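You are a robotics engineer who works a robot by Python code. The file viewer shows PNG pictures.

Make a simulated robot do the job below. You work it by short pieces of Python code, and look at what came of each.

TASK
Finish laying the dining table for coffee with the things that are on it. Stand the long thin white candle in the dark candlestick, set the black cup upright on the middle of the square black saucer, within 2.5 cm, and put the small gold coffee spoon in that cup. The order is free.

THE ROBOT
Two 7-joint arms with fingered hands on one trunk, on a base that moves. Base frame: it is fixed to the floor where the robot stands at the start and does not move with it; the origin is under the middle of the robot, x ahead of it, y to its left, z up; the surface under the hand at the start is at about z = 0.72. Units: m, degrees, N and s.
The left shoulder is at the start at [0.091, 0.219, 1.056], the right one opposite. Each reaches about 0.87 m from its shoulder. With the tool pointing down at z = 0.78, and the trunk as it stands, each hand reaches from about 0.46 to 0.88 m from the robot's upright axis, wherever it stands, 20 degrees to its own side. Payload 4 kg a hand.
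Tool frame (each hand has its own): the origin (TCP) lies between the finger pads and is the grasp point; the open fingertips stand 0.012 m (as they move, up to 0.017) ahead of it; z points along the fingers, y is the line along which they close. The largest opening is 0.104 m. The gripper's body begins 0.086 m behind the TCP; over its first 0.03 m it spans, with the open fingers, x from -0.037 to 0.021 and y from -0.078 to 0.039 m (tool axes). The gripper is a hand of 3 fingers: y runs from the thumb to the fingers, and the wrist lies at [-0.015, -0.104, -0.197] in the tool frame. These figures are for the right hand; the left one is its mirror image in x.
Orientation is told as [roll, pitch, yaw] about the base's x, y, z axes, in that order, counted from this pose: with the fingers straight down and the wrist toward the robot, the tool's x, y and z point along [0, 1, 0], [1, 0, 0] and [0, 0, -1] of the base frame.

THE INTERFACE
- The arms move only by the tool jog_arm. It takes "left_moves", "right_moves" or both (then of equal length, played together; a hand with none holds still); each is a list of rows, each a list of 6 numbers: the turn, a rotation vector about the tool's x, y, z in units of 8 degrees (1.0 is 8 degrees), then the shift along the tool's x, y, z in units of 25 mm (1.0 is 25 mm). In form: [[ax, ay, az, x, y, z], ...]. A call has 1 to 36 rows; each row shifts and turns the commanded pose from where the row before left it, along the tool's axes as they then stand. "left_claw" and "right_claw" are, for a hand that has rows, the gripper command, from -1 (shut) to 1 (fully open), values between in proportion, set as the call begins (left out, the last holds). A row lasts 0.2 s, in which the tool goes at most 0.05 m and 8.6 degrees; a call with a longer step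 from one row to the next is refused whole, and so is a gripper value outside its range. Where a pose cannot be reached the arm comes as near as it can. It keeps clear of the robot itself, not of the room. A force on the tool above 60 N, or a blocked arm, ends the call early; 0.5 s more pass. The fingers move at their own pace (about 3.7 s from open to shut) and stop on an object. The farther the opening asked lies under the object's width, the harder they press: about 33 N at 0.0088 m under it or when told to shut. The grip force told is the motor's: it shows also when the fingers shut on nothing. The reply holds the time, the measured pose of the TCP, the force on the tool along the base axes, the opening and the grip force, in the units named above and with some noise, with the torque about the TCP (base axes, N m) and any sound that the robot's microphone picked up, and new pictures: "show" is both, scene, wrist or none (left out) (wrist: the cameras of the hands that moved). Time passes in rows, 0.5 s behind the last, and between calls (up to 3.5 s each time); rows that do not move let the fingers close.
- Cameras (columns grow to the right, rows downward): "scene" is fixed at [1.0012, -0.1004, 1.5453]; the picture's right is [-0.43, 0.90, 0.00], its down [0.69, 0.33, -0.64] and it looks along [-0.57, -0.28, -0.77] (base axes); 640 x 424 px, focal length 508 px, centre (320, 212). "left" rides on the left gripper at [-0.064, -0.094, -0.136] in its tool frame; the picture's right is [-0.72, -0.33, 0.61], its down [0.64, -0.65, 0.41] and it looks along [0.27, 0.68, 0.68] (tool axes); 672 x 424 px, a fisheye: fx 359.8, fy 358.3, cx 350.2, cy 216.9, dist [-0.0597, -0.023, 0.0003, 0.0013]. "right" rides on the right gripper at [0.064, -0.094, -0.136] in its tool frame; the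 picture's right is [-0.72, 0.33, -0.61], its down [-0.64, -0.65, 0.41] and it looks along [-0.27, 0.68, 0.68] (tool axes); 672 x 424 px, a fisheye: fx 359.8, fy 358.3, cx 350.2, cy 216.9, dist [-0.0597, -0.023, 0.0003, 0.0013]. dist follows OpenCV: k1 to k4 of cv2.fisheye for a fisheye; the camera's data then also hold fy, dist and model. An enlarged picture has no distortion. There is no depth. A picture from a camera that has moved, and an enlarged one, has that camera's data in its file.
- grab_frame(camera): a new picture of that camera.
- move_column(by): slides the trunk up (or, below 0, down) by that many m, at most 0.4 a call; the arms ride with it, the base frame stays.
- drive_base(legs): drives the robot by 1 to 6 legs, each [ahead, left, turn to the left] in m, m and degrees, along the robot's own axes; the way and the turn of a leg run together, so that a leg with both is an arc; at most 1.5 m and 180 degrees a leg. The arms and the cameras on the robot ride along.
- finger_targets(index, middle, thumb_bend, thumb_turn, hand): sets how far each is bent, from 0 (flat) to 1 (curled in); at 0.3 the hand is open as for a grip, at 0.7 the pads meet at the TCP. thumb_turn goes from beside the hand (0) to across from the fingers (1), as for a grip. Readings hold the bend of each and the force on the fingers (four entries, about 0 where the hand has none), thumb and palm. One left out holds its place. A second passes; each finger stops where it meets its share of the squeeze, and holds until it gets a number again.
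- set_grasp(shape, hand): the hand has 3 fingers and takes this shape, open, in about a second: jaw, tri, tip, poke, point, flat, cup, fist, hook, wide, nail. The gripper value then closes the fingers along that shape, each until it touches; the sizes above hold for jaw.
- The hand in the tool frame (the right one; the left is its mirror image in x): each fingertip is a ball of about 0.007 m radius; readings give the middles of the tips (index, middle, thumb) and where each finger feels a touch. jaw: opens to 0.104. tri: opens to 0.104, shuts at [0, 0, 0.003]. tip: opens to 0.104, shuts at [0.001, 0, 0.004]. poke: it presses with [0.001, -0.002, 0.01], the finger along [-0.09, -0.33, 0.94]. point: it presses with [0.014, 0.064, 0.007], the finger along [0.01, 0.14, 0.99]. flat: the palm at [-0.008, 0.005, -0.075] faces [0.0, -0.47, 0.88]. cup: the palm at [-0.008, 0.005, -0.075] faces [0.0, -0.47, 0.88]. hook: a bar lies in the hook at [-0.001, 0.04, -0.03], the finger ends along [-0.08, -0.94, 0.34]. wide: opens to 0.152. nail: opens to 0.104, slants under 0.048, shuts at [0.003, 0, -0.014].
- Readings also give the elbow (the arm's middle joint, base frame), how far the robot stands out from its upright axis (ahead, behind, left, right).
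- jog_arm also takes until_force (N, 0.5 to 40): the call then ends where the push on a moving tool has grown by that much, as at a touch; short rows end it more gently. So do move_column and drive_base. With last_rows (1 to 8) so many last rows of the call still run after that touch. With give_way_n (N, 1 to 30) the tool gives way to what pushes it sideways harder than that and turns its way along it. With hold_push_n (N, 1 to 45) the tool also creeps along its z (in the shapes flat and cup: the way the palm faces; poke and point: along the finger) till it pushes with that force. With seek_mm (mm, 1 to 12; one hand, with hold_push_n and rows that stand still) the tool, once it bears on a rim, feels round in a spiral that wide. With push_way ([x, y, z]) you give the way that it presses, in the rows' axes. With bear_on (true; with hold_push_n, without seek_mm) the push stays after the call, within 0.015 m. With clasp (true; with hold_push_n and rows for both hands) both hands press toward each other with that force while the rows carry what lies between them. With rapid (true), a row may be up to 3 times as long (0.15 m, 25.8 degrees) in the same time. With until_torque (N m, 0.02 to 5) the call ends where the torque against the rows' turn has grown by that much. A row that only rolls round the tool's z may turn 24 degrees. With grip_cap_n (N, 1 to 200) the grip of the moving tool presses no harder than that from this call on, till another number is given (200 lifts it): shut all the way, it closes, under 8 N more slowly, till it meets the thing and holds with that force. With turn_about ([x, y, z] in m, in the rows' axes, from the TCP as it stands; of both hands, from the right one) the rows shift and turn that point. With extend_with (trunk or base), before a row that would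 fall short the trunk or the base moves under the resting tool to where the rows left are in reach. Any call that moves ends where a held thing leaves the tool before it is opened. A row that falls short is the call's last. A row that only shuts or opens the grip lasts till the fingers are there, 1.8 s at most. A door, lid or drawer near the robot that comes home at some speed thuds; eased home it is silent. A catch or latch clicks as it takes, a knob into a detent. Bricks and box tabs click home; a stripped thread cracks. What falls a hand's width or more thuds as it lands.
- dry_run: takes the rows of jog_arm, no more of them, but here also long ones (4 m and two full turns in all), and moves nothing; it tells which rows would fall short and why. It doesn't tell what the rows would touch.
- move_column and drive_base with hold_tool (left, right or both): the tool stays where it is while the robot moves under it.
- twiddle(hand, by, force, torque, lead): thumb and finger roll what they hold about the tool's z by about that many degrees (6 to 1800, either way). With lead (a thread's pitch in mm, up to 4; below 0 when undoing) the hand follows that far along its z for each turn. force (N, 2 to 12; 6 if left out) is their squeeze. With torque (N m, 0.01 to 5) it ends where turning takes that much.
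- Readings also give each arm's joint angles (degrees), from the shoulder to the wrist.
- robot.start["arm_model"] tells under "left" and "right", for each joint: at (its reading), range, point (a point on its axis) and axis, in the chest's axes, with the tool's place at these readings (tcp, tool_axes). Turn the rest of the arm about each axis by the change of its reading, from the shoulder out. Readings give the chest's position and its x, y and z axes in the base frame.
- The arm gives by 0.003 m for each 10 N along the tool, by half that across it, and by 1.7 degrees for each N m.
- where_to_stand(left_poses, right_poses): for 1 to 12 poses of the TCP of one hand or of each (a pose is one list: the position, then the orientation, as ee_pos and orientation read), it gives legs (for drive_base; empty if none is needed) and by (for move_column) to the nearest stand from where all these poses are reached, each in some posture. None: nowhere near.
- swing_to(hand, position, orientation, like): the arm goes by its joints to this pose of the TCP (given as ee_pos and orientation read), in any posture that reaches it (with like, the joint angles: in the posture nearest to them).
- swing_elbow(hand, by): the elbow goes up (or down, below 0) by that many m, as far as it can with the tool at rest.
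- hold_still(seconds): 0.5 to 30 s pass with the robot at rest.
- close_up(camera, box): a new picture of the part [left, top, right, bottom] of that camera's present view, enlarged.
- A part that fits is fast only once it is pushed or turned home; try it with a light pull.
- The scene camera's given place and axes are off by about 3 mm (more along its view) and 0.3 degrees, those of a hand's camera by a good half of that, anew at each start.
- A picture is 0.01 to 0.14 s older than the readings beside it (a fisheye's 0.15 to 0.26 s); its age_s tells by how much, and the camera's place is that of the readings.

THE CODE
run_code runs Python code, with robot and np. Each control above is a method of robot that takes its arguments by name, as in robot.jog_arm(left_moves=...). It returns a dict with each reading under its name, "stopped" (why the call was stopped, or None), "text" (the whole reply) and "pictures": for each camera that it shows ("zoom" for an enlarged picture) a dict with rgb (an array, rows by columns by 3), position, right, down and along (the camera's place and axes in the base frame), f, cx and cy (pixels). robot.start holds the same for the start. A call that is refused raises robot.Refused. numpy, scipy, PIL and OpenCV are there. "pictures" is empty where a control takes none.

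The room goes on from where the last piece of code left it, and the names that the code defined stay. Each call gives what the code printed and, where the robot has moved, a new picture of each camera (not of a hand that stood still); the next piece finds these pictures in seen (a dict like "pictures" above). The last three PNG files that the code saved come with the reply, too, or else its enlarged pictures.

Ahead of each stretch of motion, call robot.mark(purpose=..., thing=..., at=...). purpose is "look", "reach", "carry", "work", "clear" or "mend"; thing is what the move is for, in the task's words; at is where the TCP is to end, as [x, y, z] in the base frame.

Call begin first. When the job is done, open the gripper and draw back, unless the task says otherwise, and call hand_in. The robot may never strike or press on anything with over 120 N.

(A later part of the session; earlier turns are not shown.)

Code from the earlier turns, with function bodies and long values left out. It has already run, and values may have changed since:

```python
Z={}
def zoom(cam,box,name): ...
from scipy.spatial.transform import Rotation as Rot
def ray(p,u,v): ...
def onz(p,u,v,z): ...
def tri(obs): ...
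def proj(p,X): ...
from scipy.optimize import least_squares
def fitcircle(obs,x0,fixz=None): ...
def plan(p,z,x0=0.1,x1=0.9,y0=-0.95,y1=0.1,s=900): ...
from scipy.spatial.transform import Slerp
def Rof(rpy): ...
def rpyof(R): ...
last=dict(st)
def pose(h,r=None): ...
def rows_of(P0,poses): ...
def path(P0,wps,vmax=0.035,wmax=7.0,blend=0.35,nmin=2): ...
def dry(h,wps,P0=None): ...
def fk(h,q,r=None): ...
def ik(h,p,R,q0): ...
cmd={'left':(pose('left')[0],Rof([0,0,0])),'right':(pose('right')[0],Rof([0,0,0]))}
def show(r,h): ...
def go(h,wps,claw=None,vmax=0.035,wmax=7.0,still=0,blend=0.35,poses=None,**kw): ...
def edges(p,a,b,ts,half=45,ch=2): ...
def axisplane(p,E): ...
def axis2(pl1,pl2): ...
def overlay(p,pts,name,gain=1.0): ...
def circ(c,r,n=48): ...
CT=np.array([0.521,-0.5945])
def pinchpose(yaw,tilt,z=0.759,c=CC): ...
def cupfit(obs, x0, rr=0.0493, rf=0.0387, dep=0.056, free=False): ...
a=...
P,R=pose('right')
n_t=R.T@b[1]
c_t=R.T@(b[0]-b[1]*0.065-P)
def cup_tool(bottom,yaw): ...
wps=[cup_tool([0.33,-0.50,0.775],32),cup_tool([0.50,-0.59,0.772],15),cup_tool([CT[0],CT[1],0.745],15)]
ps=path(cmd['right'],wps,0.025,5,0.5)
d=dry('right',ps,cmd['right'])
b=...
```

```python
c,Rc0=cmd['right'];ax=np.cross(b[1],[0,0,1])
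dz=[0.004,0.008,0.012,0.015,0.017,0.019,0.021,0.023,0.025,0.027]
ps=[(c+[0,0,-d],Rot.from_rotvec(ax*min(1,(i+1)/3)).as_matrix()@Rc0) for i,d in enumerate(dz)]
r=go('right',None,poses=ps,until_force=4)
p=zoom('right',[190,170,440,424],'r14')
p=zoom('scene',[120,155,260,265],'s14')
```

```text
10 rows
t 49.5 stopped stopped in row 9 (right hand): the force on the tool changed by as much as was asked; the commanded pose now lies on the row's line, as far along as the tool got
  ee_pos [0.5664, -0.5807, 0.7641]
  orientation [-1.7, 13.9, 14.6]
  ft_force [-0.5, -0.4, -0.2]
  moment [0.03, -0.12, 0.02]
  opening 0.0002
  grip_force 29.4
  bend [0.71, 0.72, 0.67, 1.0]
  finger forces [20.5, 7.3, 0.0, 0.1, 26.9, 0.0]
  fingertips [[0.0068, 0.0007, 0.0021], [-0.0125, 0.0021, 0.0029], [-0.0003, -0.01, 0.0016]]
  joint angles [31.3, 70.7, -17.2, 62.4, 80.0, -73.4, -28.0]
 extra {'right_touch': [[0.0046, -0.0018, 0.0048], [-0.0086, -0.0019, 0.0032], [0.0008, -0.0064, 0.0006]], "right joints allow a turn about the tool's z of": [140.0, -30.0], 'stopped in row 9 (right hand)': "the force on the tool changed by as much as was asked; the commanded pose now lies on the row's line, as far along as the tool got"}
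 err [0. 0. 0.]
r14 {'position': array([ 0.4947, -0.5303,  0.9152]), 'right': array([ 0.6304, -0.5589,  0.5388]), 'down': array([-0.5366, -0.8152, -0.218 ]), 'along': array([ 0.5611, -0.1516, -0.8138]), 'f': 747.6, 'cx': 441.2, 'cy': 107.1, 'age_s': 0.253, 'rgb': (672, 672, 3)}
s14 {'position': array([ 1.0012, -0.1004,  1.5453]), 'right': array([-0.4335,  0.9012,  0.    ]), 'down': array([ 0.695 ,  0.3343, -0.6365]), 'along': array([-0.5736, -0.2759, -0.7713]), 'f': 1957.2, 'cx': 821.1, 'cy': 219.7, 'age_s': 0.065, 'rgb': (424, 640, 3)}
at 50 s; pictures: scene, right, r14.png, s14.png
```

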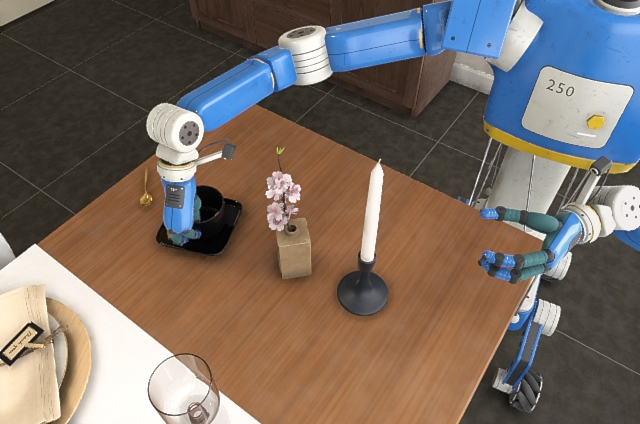

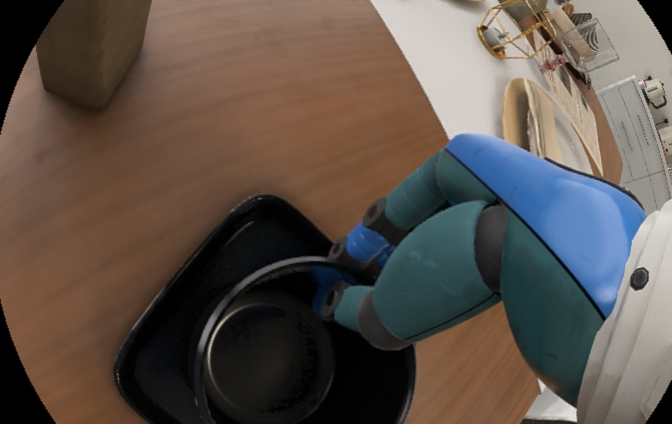

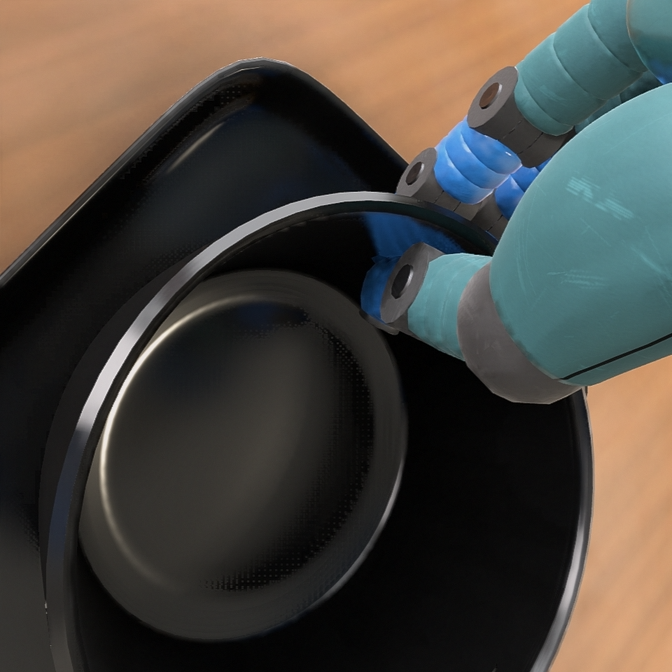

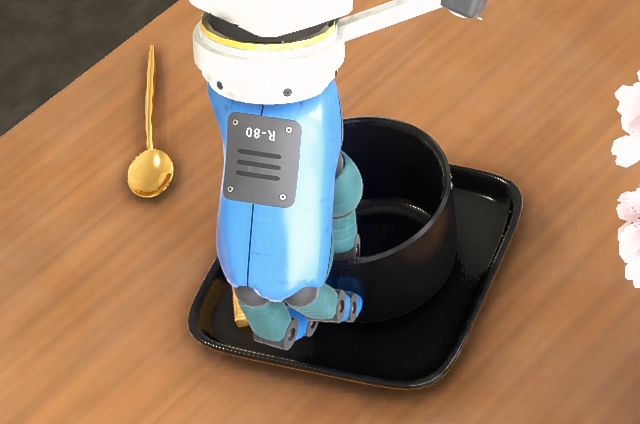

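```python
P,R=cmd['right']
E=P+[-0.008,-0.02,0.08];RE=Rof([0,8,8])
robot.mark(purpose='clear',thing='black cup',at=E.tolist())
ps=[(P,R)]*4+path((P,R),[(P+[0,0,0.05],R),(E,RE)],0.02,5,0.4)
r=go('right',None,poses=ps,claw=-0.55)
p=zoom('scene',[120,155,260,265],'s15')
```

```text
11 rows
t 53.5 stopped None
  ee_pos [0.5589, -0.6006, 0.843]
  orientation [-0.1, 8.1, 7.9]
  ft_force [0.2, 0.9, -0.6]
  moment [-0.02, -0.02, -0.01]
  opening 0.0326
  grip_force 0.0
  bend [0.57, 0.57, 0.57, 1.0]
  finger forces [0.0, 0.0, 0.0, 0.1, 0.0, 0.0]
  fingertips [[0.0058, 0.0241, 0.0038], [-0.0107, 0.0235, 0.0037], [0.0001, -0.0253, 0.0028]]
  joint angles [28.4, 77.6, -9.7, 66.6, 84.3, -75.0, -21.0]
 extra {"right joints allow a turn about the tool's z of": [150.0, -40.0]}
 err [ 0.0005  0.0001 -0.0011]
s15 {'position': array([ 1.0012, -0.1004,  1.5453]), 'right': array([-0.4335,  0.9012,  0.    ]), 'down': array([ 0.695 ,  0.3343, -0.6365]), 'along': array([-0.5736, -0.2759, -0.7713]), 'f': 1957.2, 'cx': 821.1, 'cy': 219.7, 'age_s': 0.083, 'rgb': (424, 640, 3)}
at 54 s; pictures: scene, right, s15.png
```

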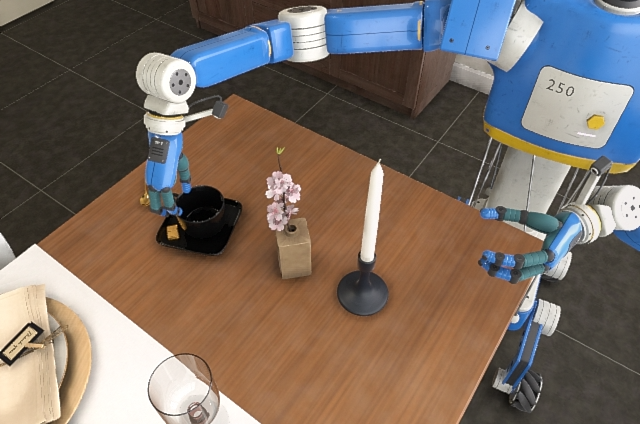

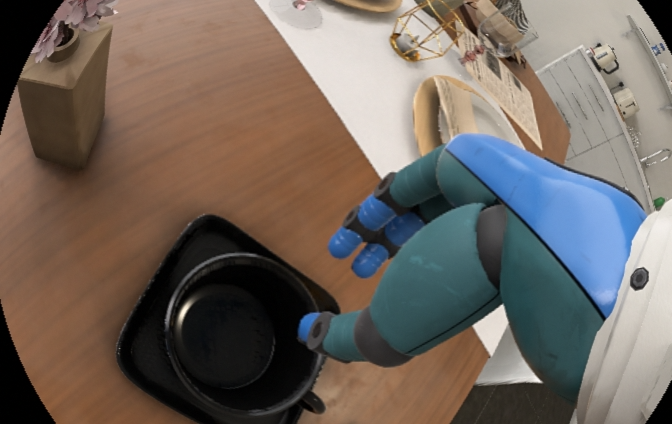

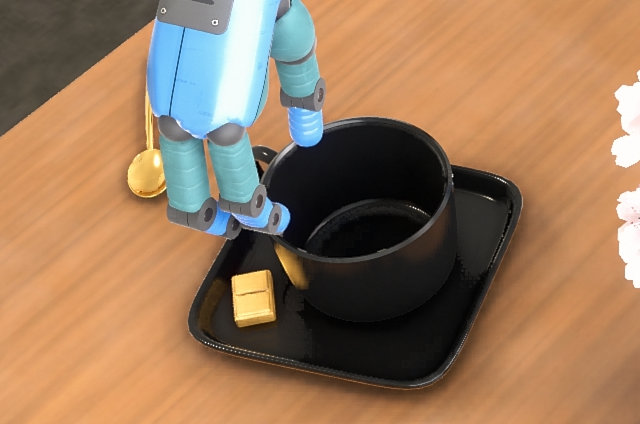

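```python
cupS,e=fitcircle([(Z['s15'],[(370,118),(420,130),(446,157),(453,182),(438,222),(400,250),(345,262),(300,253),(274,165)]),(seen['right'],[(238,252),(200,262),(173,292),(165,330),(177,375),(212,408),(250,418),(290,405),(280,263)])],[0.52,-0.595,0.79,0.049]);print('cup',cupS,e)
h=np.array([0.798,0.602,0]);SG=np.array([0.4406,-0.8062,0.723])+h*0.042
Rs=Rof([0,0,-53])
robot.mark(purpose='reach',thing='small gold coffee spoon',at=[SG[0],SG[1],0.715])
ps=path(cmd['right'],[([0.50,-0.73,0.835],Rof([0,0,-40])),([SG[0]-0.0024,SG[1]-0.0018,0.775],Rs),([SG[0]-0.0024,SG[1]-0.0018,0.742],Rs)],0.025,6,0.5)
d=dry('right',ps,cmd['right'])
if 'every row is in reach' in d:
    r=robot.set_grasp(shape='nail',hand='right');last.update(r);show(r,'right')
    r=go('right',None,poses=ps,claw=-0.66)
    p=zoom('scene',[110,150,190,215],'s16')
    p=zoom('right',[200,220,420,424],'r16')
```

```text
cup [ 0.5223 -0.5921  0.7898  0.0491] 0.0019190656592110653
every row is in reach
right fingertips at the last pose, as now bent (base frame): [[0.491, -0.798, 0.736], [0.477, -0.809, 0.736], [0.457, -0.763, 0.737]]
t 54.4 stopped None
  ee_pos [0.5589, -0.6005, 0.8429]
  orientation [-0.1, 8.1, 7.9]
  ft_force [-0.1, 0.4, -0.1]
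  moment [-0.06, -0.01, -0.01]
  opening 0.0935
  grip_force 0.0
  bend [0.31, 0.92, 0.33, 0.98]
  finger forces [0.1, 0.0, 0.1, 0.1, 0.0, 0.1]
  fingertips [[0.0007, 0.0571, 0.0029], [-0.0091, -0.0031, -0.0453], [0.0002, -0.0581, 0.0022]]
  joint angles [28.4, 77.6, -9.7, 66.6, 84.3, -75.0, -21.0]
 extra {}
15 rows
t 58.2 stopped None
  ee_pos [0.4728, -0.783, 0.74]
  orientation [-0.3, -0.2, -53.2]
  ft_force [0.6, -0.5, -0.6]
  moment [0.02, 0.01, -0.01]
  opening 0.0176
  grip_force 0.1
  bend [0.72, 0.93, 0.5, 1.0]
  finger forces [0.0, 0.0, 0.0, 0.0, 0.0, 0.0]
  fingertips [[0.0023, 0.016, -0.0141], [-0.0089, -0.0039, -0.047], [0.0014, -0.0175, -0.0152]]
  joint angles [8.3, 78.9, -8.0, 58.9, 60.5, -52.1, 34.3]
 extra {"right joints allow a turn about the tool's z of": [70.0, -50.0]}
 err [ 0.0011 -0.0003 -0.002 ]
s16 {'position': array([ 1.0012, -0.1004,  1.5453]), 'right': array([-0.4335,  0.9012,  0.    ]), 'down': array([ 0.695 ,  0.3343, -0.6365]), 'along': array([-0.5736, -0.2759, -0.7713]), 'f': 3312.1, 'cx': 1428.9, 'cy': 404.4, 'age_s': 0.087, 'rgb': (424, 640, 3)}
r16 {'position': array([ 0.4669, -0.6688,  0.8747]), 'right': array([-0.3799, -0.6901,  0.616 ]), 'down': array([-0.9045,  0.1375, -0.4037]), 'along': array([ 0.1939, -0.7105, -0.6764]), 'f': 876.0, 'cx': 470.3, 'cy': 6.3, 'age_s': 0.242, 'rgb': (672, 672, 3)}
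at 58 s; pictures: scene, right, s16.png, r16.png
```

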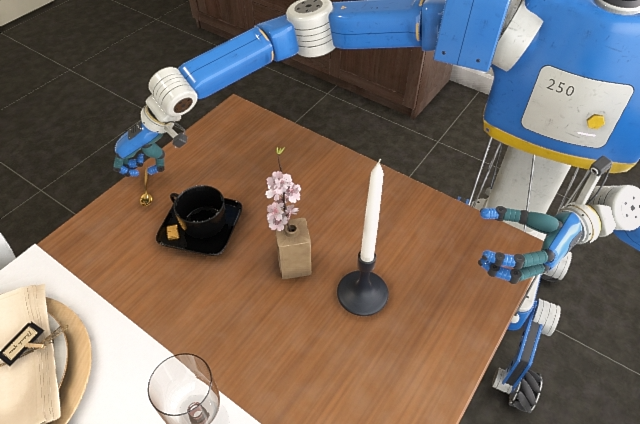

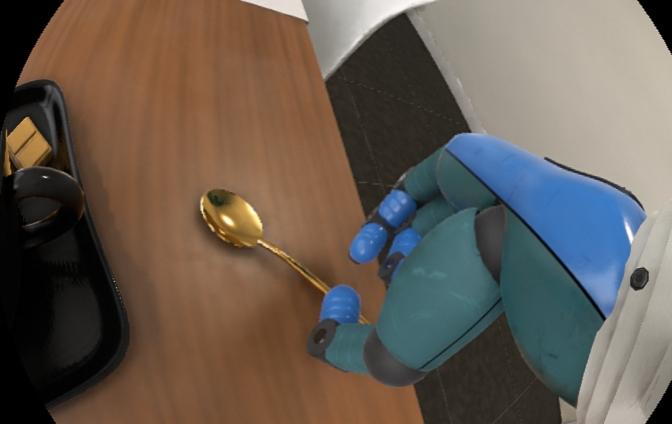

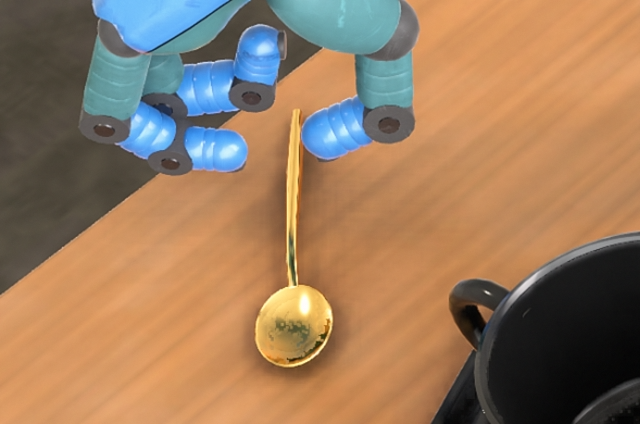

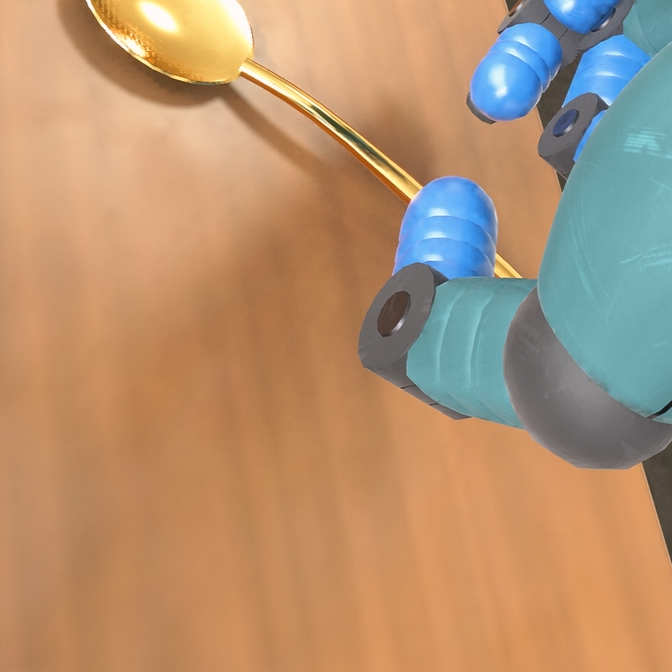

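```python
P,R=pose('right');tips=[P+R@np.array(t) for t in last['right_fingertips']]
print('tips',np.array(tips));print(proj(Z['s16'],tips),proj(Z['r16'],tips))
print('index',tri([(Z['s16'],226,150),(Z['r16'],503,89)]),'thumb',tri([(Z['s16'],326,135),(Z['r16'],455,218)]))
sc=np.array([(297,110),(294.5,150),(292.5,200),(291.5,240),(293,285)],float)
for uv in [(246,69),(290,92),(335,126),(375,162),(410,192),(505,272)]:
    best=min((tri([(Z['s16'],np.interp(v,sc[:,1],sc[:,0]),v),(Z['r16'],*uv)]) for v in np.arange(100,300,1.)),key=lambda t:t[1][0])
    print(best, 'tool',R.T@(best[0]-P))
print('neck',tri([(Z['s16'],293,286),(Z['r16'],245,68)]),'bowl tip',tri([(Z['s16'],291,366),(seen['right'],206,192)]))
```

```text
tips [[ 0.4843 -0.7944  0.7541]
 [ 0.4634 -0.7849  0.787 ]
 [ 0.4635 -0.7681  0.7551]]
[[218.6266 139.9239]
 [254.313   37.2921]
 [321.2024 121.9726]] [[499.4109  85.3268]
 [640.6963 146.3044]
 [447.9081 225.5358]]
index (array([ 0.4838, -0.7944,  0.7515]), [0.0023, 0.0023]) thumb (array([ 0.4641, -0.7694,  0.7517]), [0.0028, 0.0028])
(array([ 0.5045, -0.7557,  0.7315]), [0.0, 0.0]) tool [ 0.0417 -0.0029  0.0083]
(array([ 0.4972, -0.7603,  0.7358]), [0.0, 0.0]) tool [ 0.0331 -0.0036  0.004 ]
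(array([ 0.4885, -0.7666,  0.7365]), [0.0, 0.0]) tool [ 0.0224 -0.0038  0.0034]
(array([ 0.4797, -0.7739,  0.7345]), [0.0, 0.0]) tool [ 0.011  -0.0032  0.0055]
(array([ 0.4719, -0.78  ,  0.7335]), [0.0, 0.0]) tool [ 0.0011 -0.003   0.0065]
(array([ 0.4494, -0.7967,  0.7323]), [0.0, 0.0]) tool [-0.0269 -0.0031  0.0078]
neck (array([ 0.5065, -0.759 ,  0.7224]), [0.0019, 0.0019]) bowl tip (array([ 0.536 , -0.7366,  0.7242]), [0.0022, 0.0022])
at 58 s; pictures: none, as the robot has not moved
```

```python
q=dict(Z['s16']);q['cx']+=6.1;q['cy']+=11.5
for uv in [(246,69),(290,92),(335,126),(375,162),(410,192),(505,272)]:
    best=min((tri([(q,np.interp(v,sc[:,1],sc[:,0]),v),(Z['r16'],*uv)]) for v in np.arange(100,300,1.)),key=lambda t:t[1][0])
    print(best, 'tool',R.T@(best[0]-P))
print('neck',tri([(q,293,286),(Z['r16'],245,68)]),'bowl tip',tri([(q,291,366),(seen['right'],206,192)]),'end',onz(q,297,110,0.7235))
R16=seen['right']
```

```text
(array([ 0.5056, -0.7584,  0.7271]), [0.0, 0.0]) tool [ 0.0411 -0.      0.0127]
(array([ 0.4982, -0.7634,  0.7311]), [0.0, 0.0]) tool [ 0.0321 -0.0006  0.0087]
(array([ 0.4893, -0.7705,  0.7309]), [0.0, 0.0]) tool [ 0.0207 -0.0001  0.009 ]
(array([ 0.4802, -0.7781,  0.7288]), [0.0, 0.0]) tool [0.0089 0.0005 0.0111]
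(array([ 0.4721, -0.7845,  0.7279]), [0.0, 0.0]) tool [-0.0014  0.0007  0.0121]
(array([ 0.4486, -0.8025,  0.7258]), [0.0, 0.0]) tool [-0.031   0.0011  0.0143]
neck (array([ 0.506 , -0.7585,  0.7265]), [0.0001, 0.0001]) bowl tip (array([ 0.5351, -0.7366,  0.7279]), [0.0005, 0.0005]) end [ 0.4374 -0.8114  0.7235]
at 58 s; pictures: none, as the robot has not moved
```

```python
c=cmd['right'][0];o=Rs@[0,0.0012,0]
dz=[0.005,0.010,0.015,0.019,0.022,0.024,0.026,0.028,0.030,0.032]
r=go('right',None,poses=[(c+o*min(1,(i+1)/2)+[0,0,-d],Rs) for i,d in enumerate(dz)],until_force=2.5)
p=zoom('scene',[110,150,190,215],'s17')
p=zoom('right',[220,160,420,380],'r17')
```

```text
10 rows
t 60.8 stopped stopped in row 10 (right hand): the force on the tool changed by as much as was asked; the commanded pose now lies on the row's line, as far along as the tool got
  ee_pos [0.4732, -0.7834, 0.7141]
  orientation [-0.2, -0.3, -53.2]
  ft_force [-1.2, 0.1, 1.7]
  moment [0.0, -0.02, -0.02]
  opening 0.0181
  grip_force 0.1
  bend [0.72, 0.93, 0.5, 1.0]
  finger forces [1.3, 0.1, 0.0, 0.0, 0.0, 0.1]
  fingertips [[0.0023, 0.016, -0.0141], [-0.0089, -0.0039, -0.047], [0.0014, -0.0175, -0.0152]]
  joint angles [9.7, 75.9, -9.4, 56.2, 58.6, -49.9, 33.6]
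 extra {'right_touch': [[0.0071, 0.0121, -0.007], None, None], "right joints allow a turn about the tool's z of": [60.0, -40.0], 'stopped in row 10 (right hand)': "the force on the tool changed by as much as was asked; the commanded pose now lies on the row's line, as far along as the tool got"}
 err [0. 0. 0.]
s17 {'position': array([ 1.0012, -0.1004,  1.5453]), 'right': array([-0.4335,  0.9012,  0.    ]), 'down': array([ 0.695 ,  0.3343, -0.6365]), 'along': array([-0.5736, -0.2759, -0.7713]), 'f': 3312.1, 'cx': 1428.9, 'cy': 404.4, 'age_s': 0.079, 'rgb': (424, 640, 3)}
r17 {'position': array([ 0.4691, -0.6691,  0.8489]), 'right': array([-0.3815, -0.6881,  0.6173]), 'down': array([-0.9038,  0.1374, -0.4054]), 'along': array([ 0.1941, -0.7126, -0.6742]), 'f': 959.8, 'cx': 434.7, 'cy': 162.4, 'age_s': 0.234, 'rgb': (672, 672, 3)}
at 61 s; pictures: scene, right, s17.png, r17.png
```

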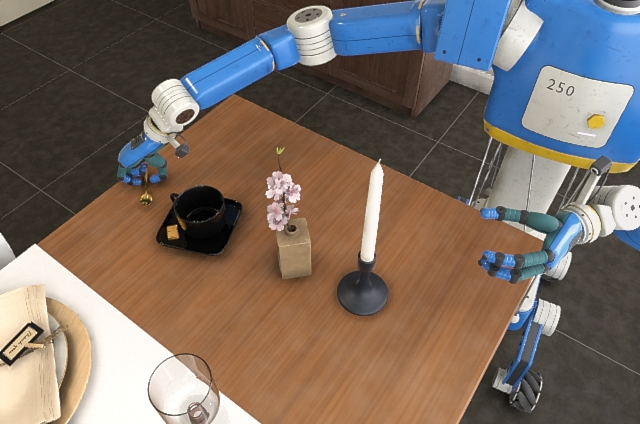

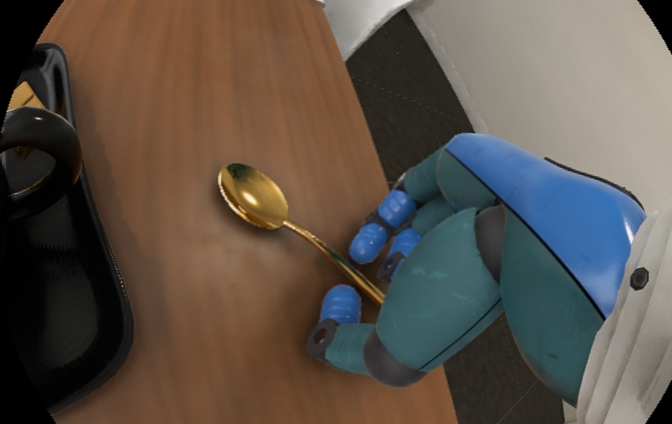

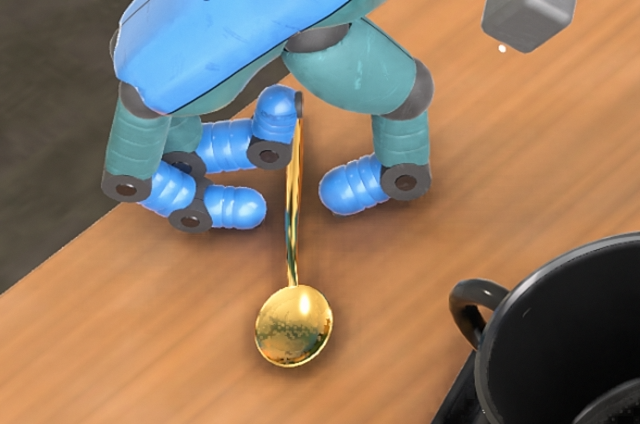

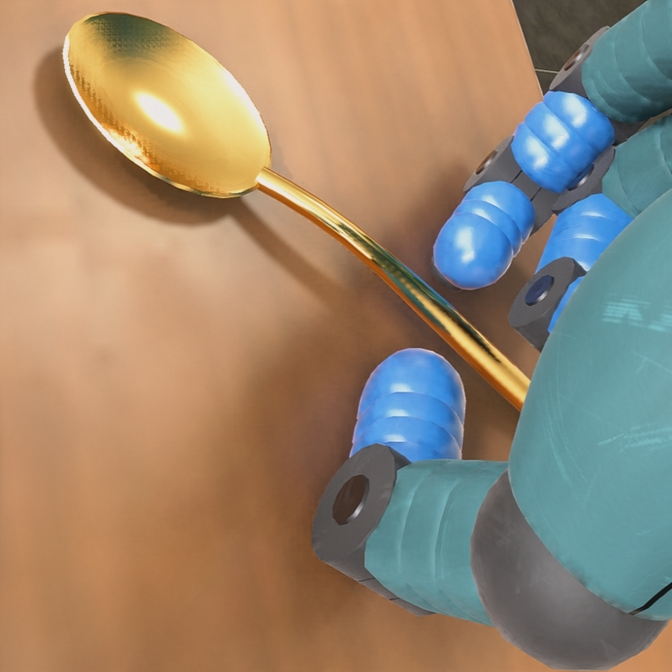

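```python
r=go('right',None,claw=-1,still=6,grip_cap_n=6,hold_push_n=2)
p=zoom('scene',[110,150,190,215],'s18')
p=zoom('right',[220,160,420,380],'r18')
```

```text
6 rows
t 63.2 stopped None
  ee_pos [0.4729, -0.7827, 0.7124]
  orientation [-0.2, -0.3, -53.2]
  ft_force [0.2, -0.1, 1.8]
  moment [-0.02, -0.04, 0.03]
  opening 0.0007
  grip_force 5.9
  bend [0.76, 1.0, 0.5, 1.0]
  finger forces [7.4, 0.0, 0.0, 0.0, 5.5, 0.1]
  fingertips [[0.0036, 0.0046, -0.014], [-0.0086, -0.0036, -0.0584], [0.0021, -0.0099, -0.0152]]
  joint angles [9.7, 75.9, -9.3, 56.1, 58.6, -49.7, 33.6]
 extra {'left_mean force': [-0.05, -0.01, 0.08], 'right_mean force': [-0.06, -0.07, 1.46], 'right_touch': [[0.0049, 0.0022, -0.0121], None, [0.0029, -0.0043, -0.0147]], "right joints allow a turn about the tool's z of": [60.0, -40.0]}
 err [0. 0. 0.]
s18 {'position': array([ 1.0012, -0.1004,  1.5453]), 'right': array([-0.4335,  0.9012,  0.    ]), 'down': array([ 0.695 ,  0.3343, -0.6365]), 'along': array([-0.5736, -0.2759, -0.7713]), 'f': 3312.1, 'cx': 1428.9, 'cy': 404.4, 'age_s': 0.074, 'rgb': (424, 640, 3)}
r18 {'position': array([ 0.4693, -0.6685,  0.8486]), 'right': array([-0.3787, -0.6904,  0.6163]), 'down': array([-0.9046,  0.1354, -0.4042]), 'along': array([ 0.1957, -0.7106, -0.6759]), 'f': 959.8, 'cx': 434.7, 'cy': 162.4, 'age_s': 0.229, 'rgb': (672, 672, 3)}
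at 63 s; pictures: scene, right, s18.png, r18.png
```

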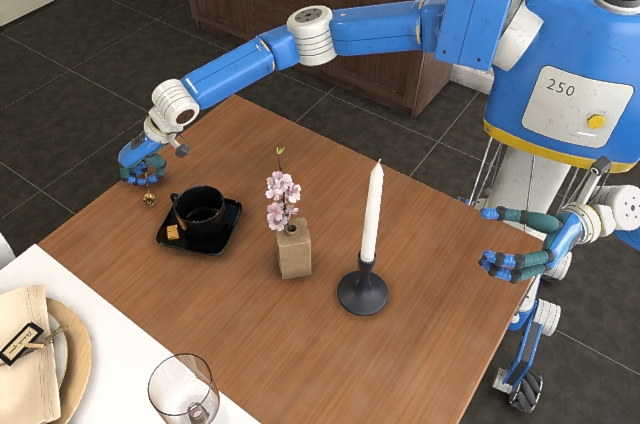

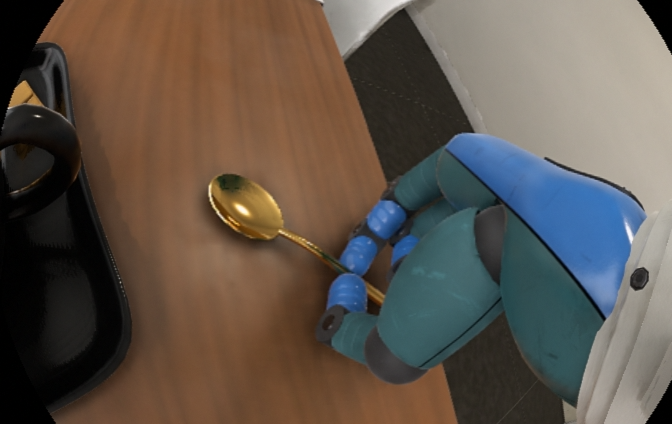

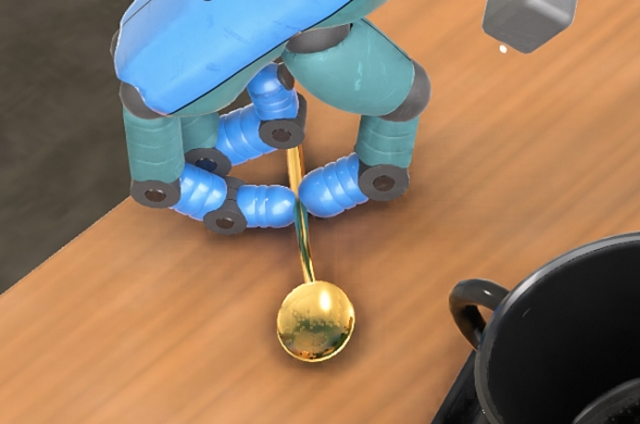

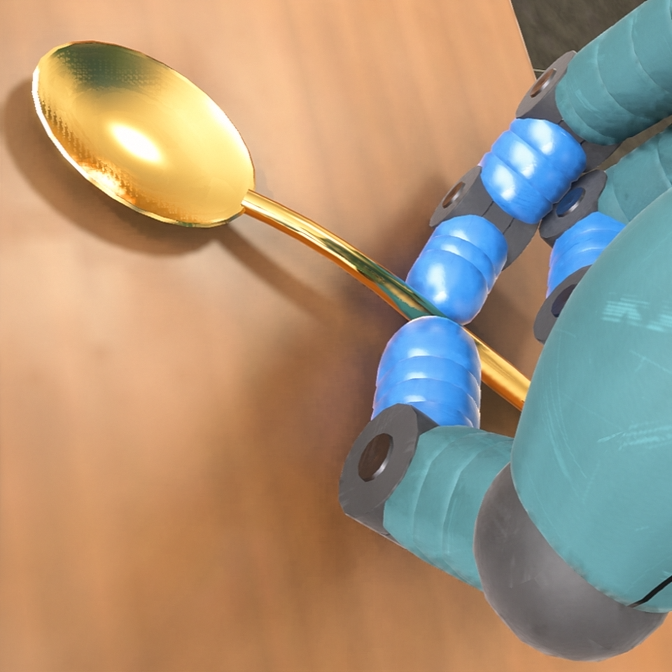

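```python
robot.mark(purpose='carry',thing='small gold coffee spoon',at=[0.495,-0.612,0.79])
c=cmd['right'][0];Rs=cmd['right'][1]
r=go('right',None,poses=[(c+[0,0,d],Rs) for d in (0.004,0.010,0.018,0.026,0.034,0.042,0.05)])
p=zoom('scene',[105,140,195,215],'s19')
p=zoom('right',[200,160,420,380],'r19')
```

```text
7 rows
t 65.0 stopped None
  ee_pos [0.473, -0.7815, 0.7613]
  orientation [-0.3, -0.2, -53.2]
  ft_force [-0.2, -0.9, 0.1]
  moment [-0.02, -0.01, -0.04]
  opening 0.0006
  grip_force 6.0
  bend [0.76, 1.0, 0.5, 1.0]
  finger forces [5.0, 0.1, 0.0, 0.1, 4.9, 0.0]
  fingertips [[0.0036, 0.0046, -0.014], [-0.0086, -0.0036, -0.0584], [0.0021, -0.0099, -0.0152]]
  joint angles [8.1, 80.5, -6.5, 60.3, 61.2, -54.3, 34.2]
 extra {'right_touch': [[0.0044, -0.0006, -0.0139], None, [0.003, -0.0038, -0.0135]], "right joints allow a turn about the tool's z of": [70.0, -50.0]}
 err [ 0.0001  0.0012 -0.0011]
s19 {'position': array([ 1.0012, -0.1004,  1.5453]), 'right': array([-0.4335,  0.9012,  0.    ]), 'down': array([ 0.695 ,  0.3343, -0.6365]), 'along': array([-0.5736, -0.2759, -0.7713]), 'f': 2870.5, 'cx': 1281.1, 'cy': 407.0, 'age_s': 0.082, 'rgb': (424, 640, 3)}
r19 {'position': array([ 0.4688, -0.6682,  0.8969]), 'right': array([-0.3792, -0.6897,  0.6167]), 'down': array([-0.9047,  0.1365, -0.4036]), 'along': array([ 0.1942, -0.711 , -0.6758]), 'f': 938.3, 'cx': 468.3, 'cy': 162.1, 'age_s': 0.237, 'rgb': (672, 672, 3)}
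at 65 s; pictures: scene, right, s19.png, r19.png
```

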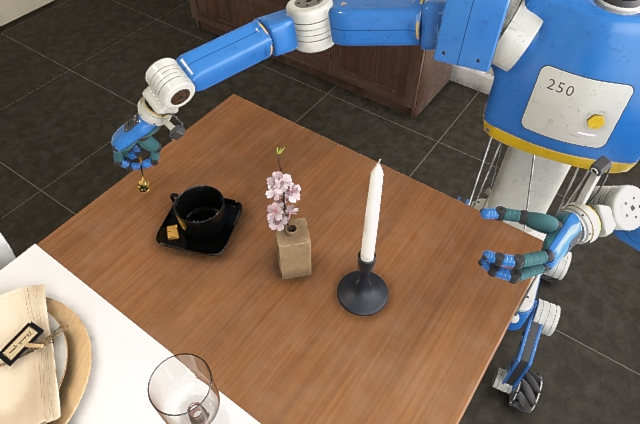

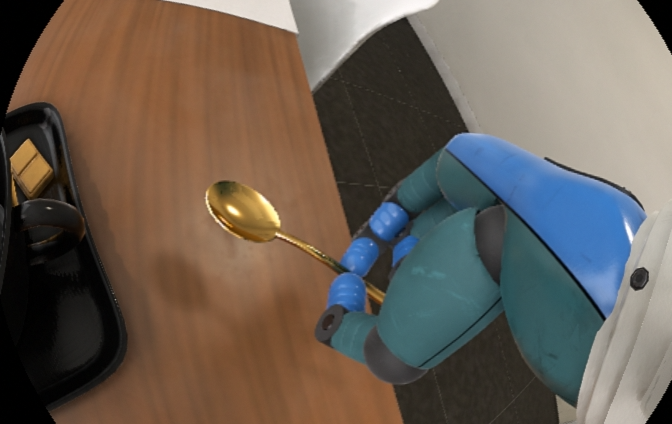

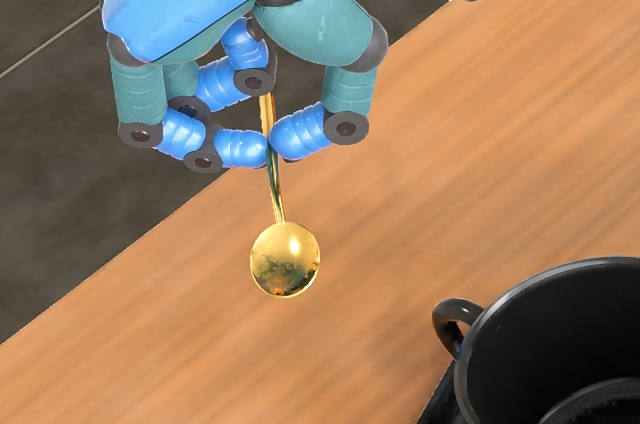

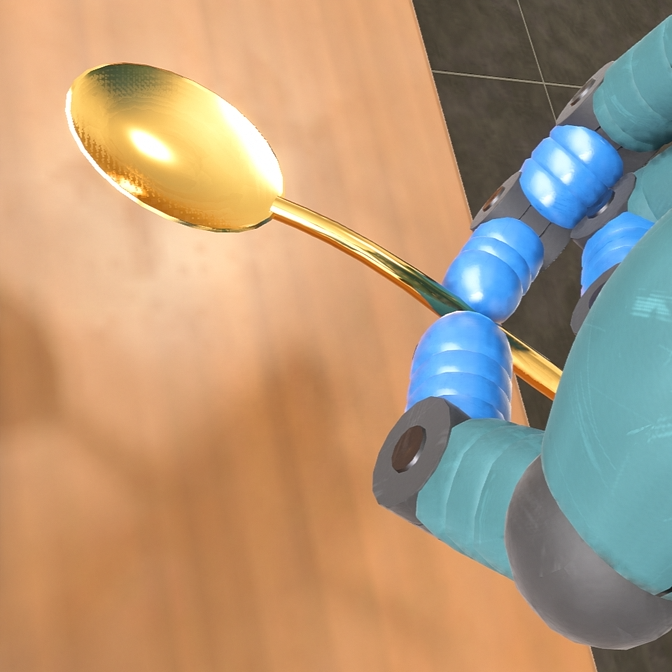

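```python
P,R=pose('right');tips=[P+R@np.array(t) for t in last['right_fingertips']]
q=dict(Z['s19']);k=q['f']/Z['s16']['f'];q['cx']+=6.1*k;q['cy']+=11.5*k
bt,e=tri([(q,285,297),(Z['r19'],74,78)]);nk,e2=tri([(q,280,223),(Z['r19'],277,207)])
bt_t=R.T@(bt-P);nk_t=R.T@(nk-P);pin_t=np.array([0.003,-0.002,-0.014]);print(bt_t,e,nk_t,e2)
CUP=np.array([0.522,-0.5925])
def spoonpose(yaw,tilt,z,rad=0.029):
    Rr=Rof([-tilt,0,yaw]);hh=np.array([-np.sin(np.radians(yaw)),np.cos(np.radians(yaw)),0])
    return np.array([CUP[0],CUP[1],z])-hh*rad-Rr@pin_t,Rr
def segd(a,b):
    pts=a+np.linspace(0,1,20)[:,None]*(b-a);return np.sqrt((pts[:,0]-0.525)**2+(pts[:,1]+0.395)**2+np.maximum(0,pts[:,2]-1.02)**2).min()
for yaw in (20,30,40,55):
    A=spoonpose(yaw,62,0.875);B=spoonpose(yaw,62,0.803)
    mid=(np.array([0.50,-0.72,0.87]),Slerp([0,1],Rot.from_matrix([R,A[1]]))(0.5).as_matrix())
    ps=path(cmd['right'],[mid,(A[0]+[0,0,0.01],A[1]),spoonpose(yaw,62,0.84)],0.02,6.5,0.4)
    print('yaw',yaw,len(ps),'tip',B[0]+B[1]@bt_t,'cam',B[0]+B[1]@[0.064,-0.094,-0.136]);d=dry('right',ps+[B],cmd['right'])
    qq=np.array(last['right_joint angles']);md=9
    for p_,R_ in ps+[B]:
        qq,err=ik('right',p_,R_,qq);J=fk('right',qq)[2];md=min(md,segd(J[3],J[5]),segd(J[5],p_),segd(J[6],p_+R_@[0.07,-0.11,-0.155]))
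    print('  q',qq,err,'elbow',J[3],'wrist',J[5],'flower dist',md)
```

```text
[ 0.077  -0.0066 -0.0082] [0.0002, 0.0002] [ 0.0411 -0.0041 -0.0108] [0.0005, 0.0005]
yaw 20 19 tip [ 0.5174 -0.5935  0.735 ] cam [ 0.3988 -0.5231  0.8064]
every row is in reach
right fingertips at the last pose, as now bent (base frame): [[0.538, -0.618, 0.803], [0.519, -0.589, 0.835], [0.524, -0.623, 0.805]]
  q [ -7.9576  86.0999 -11.0813 102.9565   5.7876 -39.2194  18.3818] 8.747408228586422e-06 elbow [ 0.0793 -0.5446  1.0041] wrist [ 0.3832 -0.5107  0.905 ] flower dist 0.1712067546843185
yaw 30 20 tip [ 0.5177 -0.5943  0.735 ] cam [ 0.3886 -0.5455  0.8064]
every row is in reach
right fingertips at the last pose, as now bent (base frame): [[0.542, -0.615, 0.803], [0.518, -0.59, 0.835], [0.529, -0.622, 0.805]]
  q [-13.9853  83.7622  -3.5165 100.4285   9.8495 -25.8417   7.7225] 8.736264286487533e-06 elbow [ 0.0626 -0.5437  0.9949] wrist [ 0.3711 -0.5361  0.905 ] flower dist 0.19020648748997493
yaw 40 21 tip [ 0.518 -0.595  0.735] cam [ 0.3825 -0.5694  0.8064]
every row is in reach
right fingertips at the last pose, as now bent (base frame): [[0.545, -0.611, 0.803], [0.518, -0.59, 0.835], [0.534, -0.62, 0.805]]
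  q [-16.5347  84.606   -1.6999  96.633   20.7306 -12.0893  -5.8892] 7.352604047987991e-06 elbow [ 0.0574 -0.5442  1.0008] wrist [ 0.3636 -0.5632  0.905 ] flower dist 0.20856655021270995
yaw 55 23 tip [ 0.5188 -0.5959  0.735 ] cam [ 0.3813 -0.6063  0.8064]
every row is in reach
right fingertips at the last pose, as now bent (base frame): [[0.549, -0.604, 0.803], [0.517, -0.591, 0.835], [0.541, -0.616, 0.805]]
  q [-66.     137.2947   0.0373  85.9404 101.1524  44.6941 -42.1239] 0.03610334800857635 elbow [ 0.2096 -0.4746  1.1639] wrist [ 0.3629 -0.6005  0.911 ] flower dist 0.21722574373932343
at 65 s; pictures: scene
```

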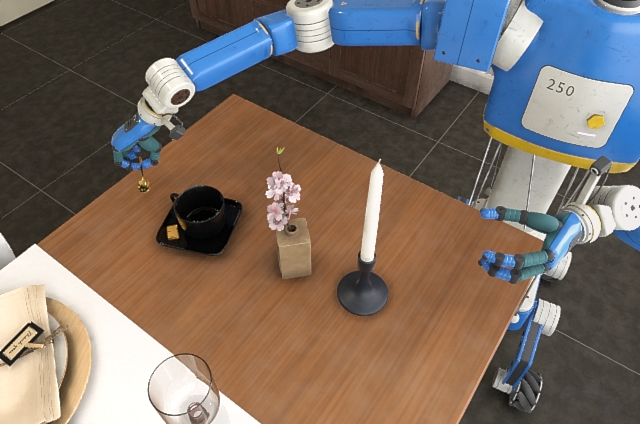

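```python
yaw=20
A=spoonpose(yaw,62,0.885);B=spoonpose(yaw,62,0.803)
mid=(np.array([0.50,-0.72,0.87]),Slerp([0,1],Rot.from_matrix([R,A[1]]))(0.5).as_matrix())
ps=path(cmd['right'],[mid,A,spoonpose(yaw,62,0.828)],0.02,6.0,0.4)
for p_,R_ in ps:
    t=p_+R_@bt_t;print(round(np.hypot(*(t[:2]-CUP)),3),round(t[2],3),end=' | ')
robot.mark(purpose='carry',thing='small gold coffee spoon',at=B[0].tolist())
ok=all(not(0.028<np.hypot(*((p_+R_@bt_t)[:2]-CUP))<0.09 and (p_+R_@bt_t)[2]<0.805) for p_,R_ in ps);print(ok)
if ok:
    r=go('right',None,poses=ps)
    p=zoom('scene',[140,150,260,255],'s20')
    p=zoom('right',[150,110,420,380],'r20')
```

```text
0.135 0.773 | 0.127 0.779 | 0.115 0.787 | 0.104 0.795 | 0.094 0.804 | 0.084 0.812 | 0.075 0.819 | 0.066 0.824 | 0.058 0.827 | 0.049 0.828 | 0.041 0.828 | 0.034 0.827 | 0.026 0.824 | 0.019 0.822 | 0.013 0.82 | 0.008 0.818 | 0.005 0.812 | 0.005 0.798 | 0.005 0.779 | 0.005 0.766 | 0.005 0.76 | True
21 rows
t 69.5 stopped None
  ee_pos [0.5375, -0.6327, 0.8252]
  orientation [-61.8, 0.0, 19.9]
  ft_force [-0.3, 0.1, -0.3]
  moment [0.0, 0.02, 0.01]
  opening 0.0006
  grip_force 5.2
  bend [0.76, 1.0, 0.5, 1.0]
  finger forces [4.9, 0.0, 0.0, 0.1, 5.1, 0.1]
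  fingertips [[0.0036, 0.0046, -0.014], [-0.0086, -0.0036, -0.0584], [0.0029, -0.0091, -0.0149]]
  joint angles [-10.6, 92.0, -8.7, 105.1, 9.4, -39.3, 21.0]
 extra {'right_touch': [[0.0043, -0.0001, -0.0138], None, [0.0025, -0.0042, -0.0147]], "right joints allow a turn about the tool's z of": [360.0, -220.0]}
 err [-0.001  -0.0007  0.0011]
s20 {'position': array([ 1.0012, -0.1004,  1.5453]), 'right': array([-0.4335,  0.9012,  0.    ]), 'down': array([ 0.695 ,  0.3343, -0.6365]), 'along': array([-0.5736, -0.2759, -0.7713]), 'f': 2050.4, 'cx': 804.6, 'cy': 250.4, 'age_s': 0.069, 'rgb': (424, 640, 3)}
r20 {'position': array([ 0.3979, -0.5252,  0.8329]), 'right': array([0.2384, 0.298 , 0.9243]), 'down': array([-0.3894, -0.8426,  0.3721]), 'along': array([ 0.8897, -0.4486, -0.0849]), 'f': 708.5, 'cx': 514.4, 'cy': 254.6, 'age_s': 0.224, 'rgb': (672, 672, 3)}
at 70 s; pictures: scene, right, s20.png, r20.png
```

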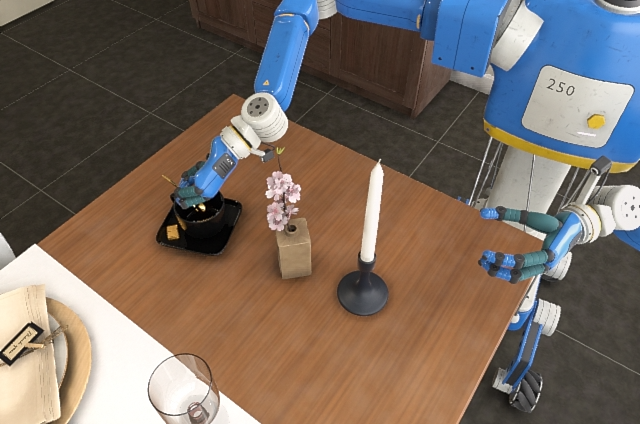

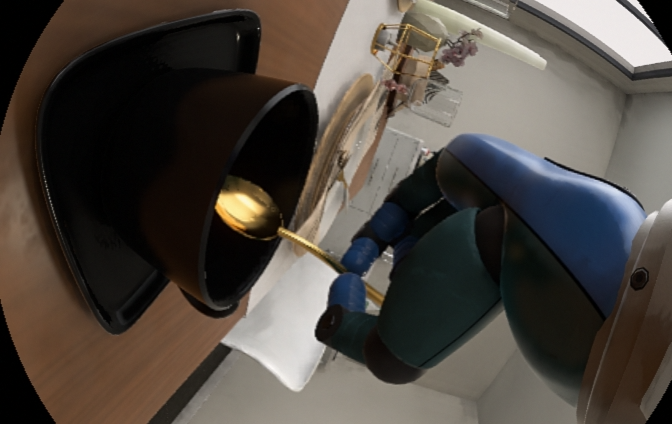

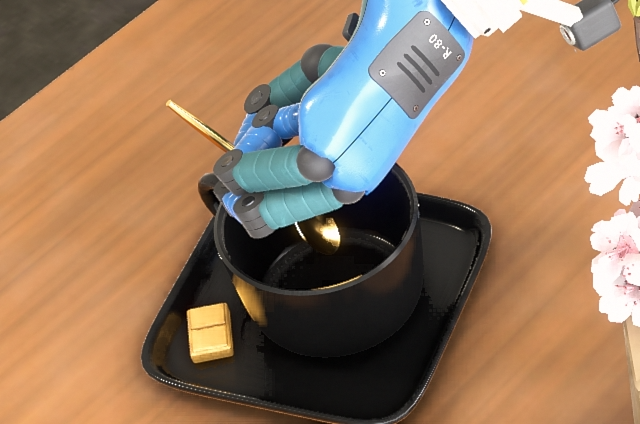

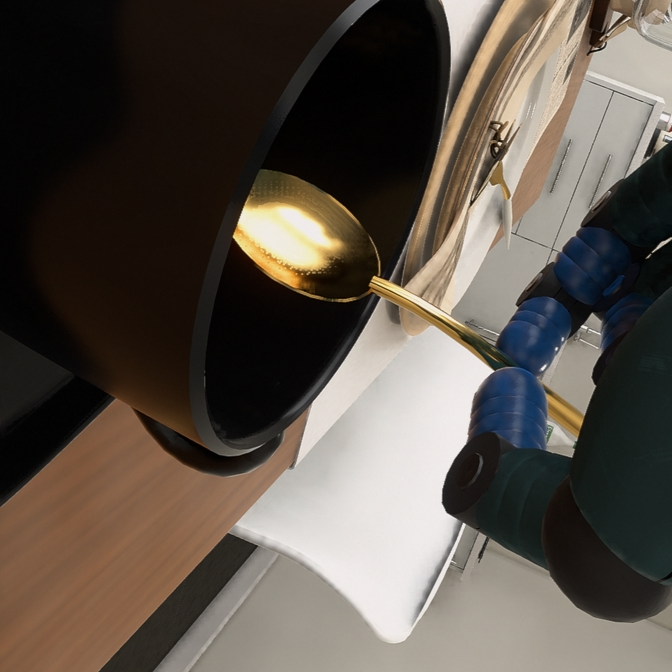

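```python
c,Rq=cmd['right']
r=go('right',None,poses=[(c+[0,0,-d],Rq) for d in (0.005,0.010,0.015,0.019,0.022,0.0245,0.0265)],until_force=2)
P,R=pose('right');print('pinch',P+R@pin_t,'tip',P+R@bt_t)
p=zoom('scene',[140,150,260,255],'s21')
p=zoom('right',[220,90,460,400],'r21')
```

```text
7 rows
t 71.2 stopped None
  ee_pos [0.5391, -0.6326, 0.7986]
  orientation [-61.6, -0.1, 19.8]
  ft_force [-0.5, -0.9, 0.1]
  moment [-0.01, 0.02, 0.03]
  opening 0.0006
  grip_force 5.2
  bend [0.76, 1.0, 0.5, 1.0]
  finger forces [5.0, 0.1, 0.0, 0.0, 5.0, 0.0]
  fingertips [[0.0036, 0.0046, -0.014], [-0.0086, -0.0036, -0.0584], [0.0029, -0.0091, -0.0149]]
  joint angles [-8.4, 87.0, -11.3, 103.3, 5.5, -39.1, 19.9]
 extra {'right_touch': [[0.0042, 0.0004, -0.0137], None, [0.0025, -0.004, -0.0143]], "right joints allow a turn about the tool's z of": [360.0, -230.0]}
 err [ 0.0006 -0.0006  0.001 ]
pinch [ 0.5326 -0.6204  0.8026] tip [ 0.5181 -0.5936  0.7348]
s21 {'position': array([ 1.0012, -0.1004,  1.5453]), 'right': array([-0.4335,  0.9012,  0.    ]), 'down': array([ 0.695 ,  0.3343, -0.6365]), 'along': array([-0.5736, -0.2759, -0.7713]), 'f': 2050.4, 'cx': 804.6, 'cy': 250.4, 'age_s': 0.11, 'rgb': (424, 640, 3)}
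r21 {'position': array([ 0.4004, -0.5244,  0.8046]), 'right': array([0.2399, 0.2961, 0.9245]), 'down': array([-0.3891, -0.8431,  0.371 ]), 'along': array([ 0.8894, -0.4488, -0.0871]), 'f': 665.6, 'cx': 361.0, 'cy': 263.6, 'age_s': 0.232, 'rgb': (672, 672, 3)}
at 71 s; pictures: scene, right, s21.png, r21.png
```

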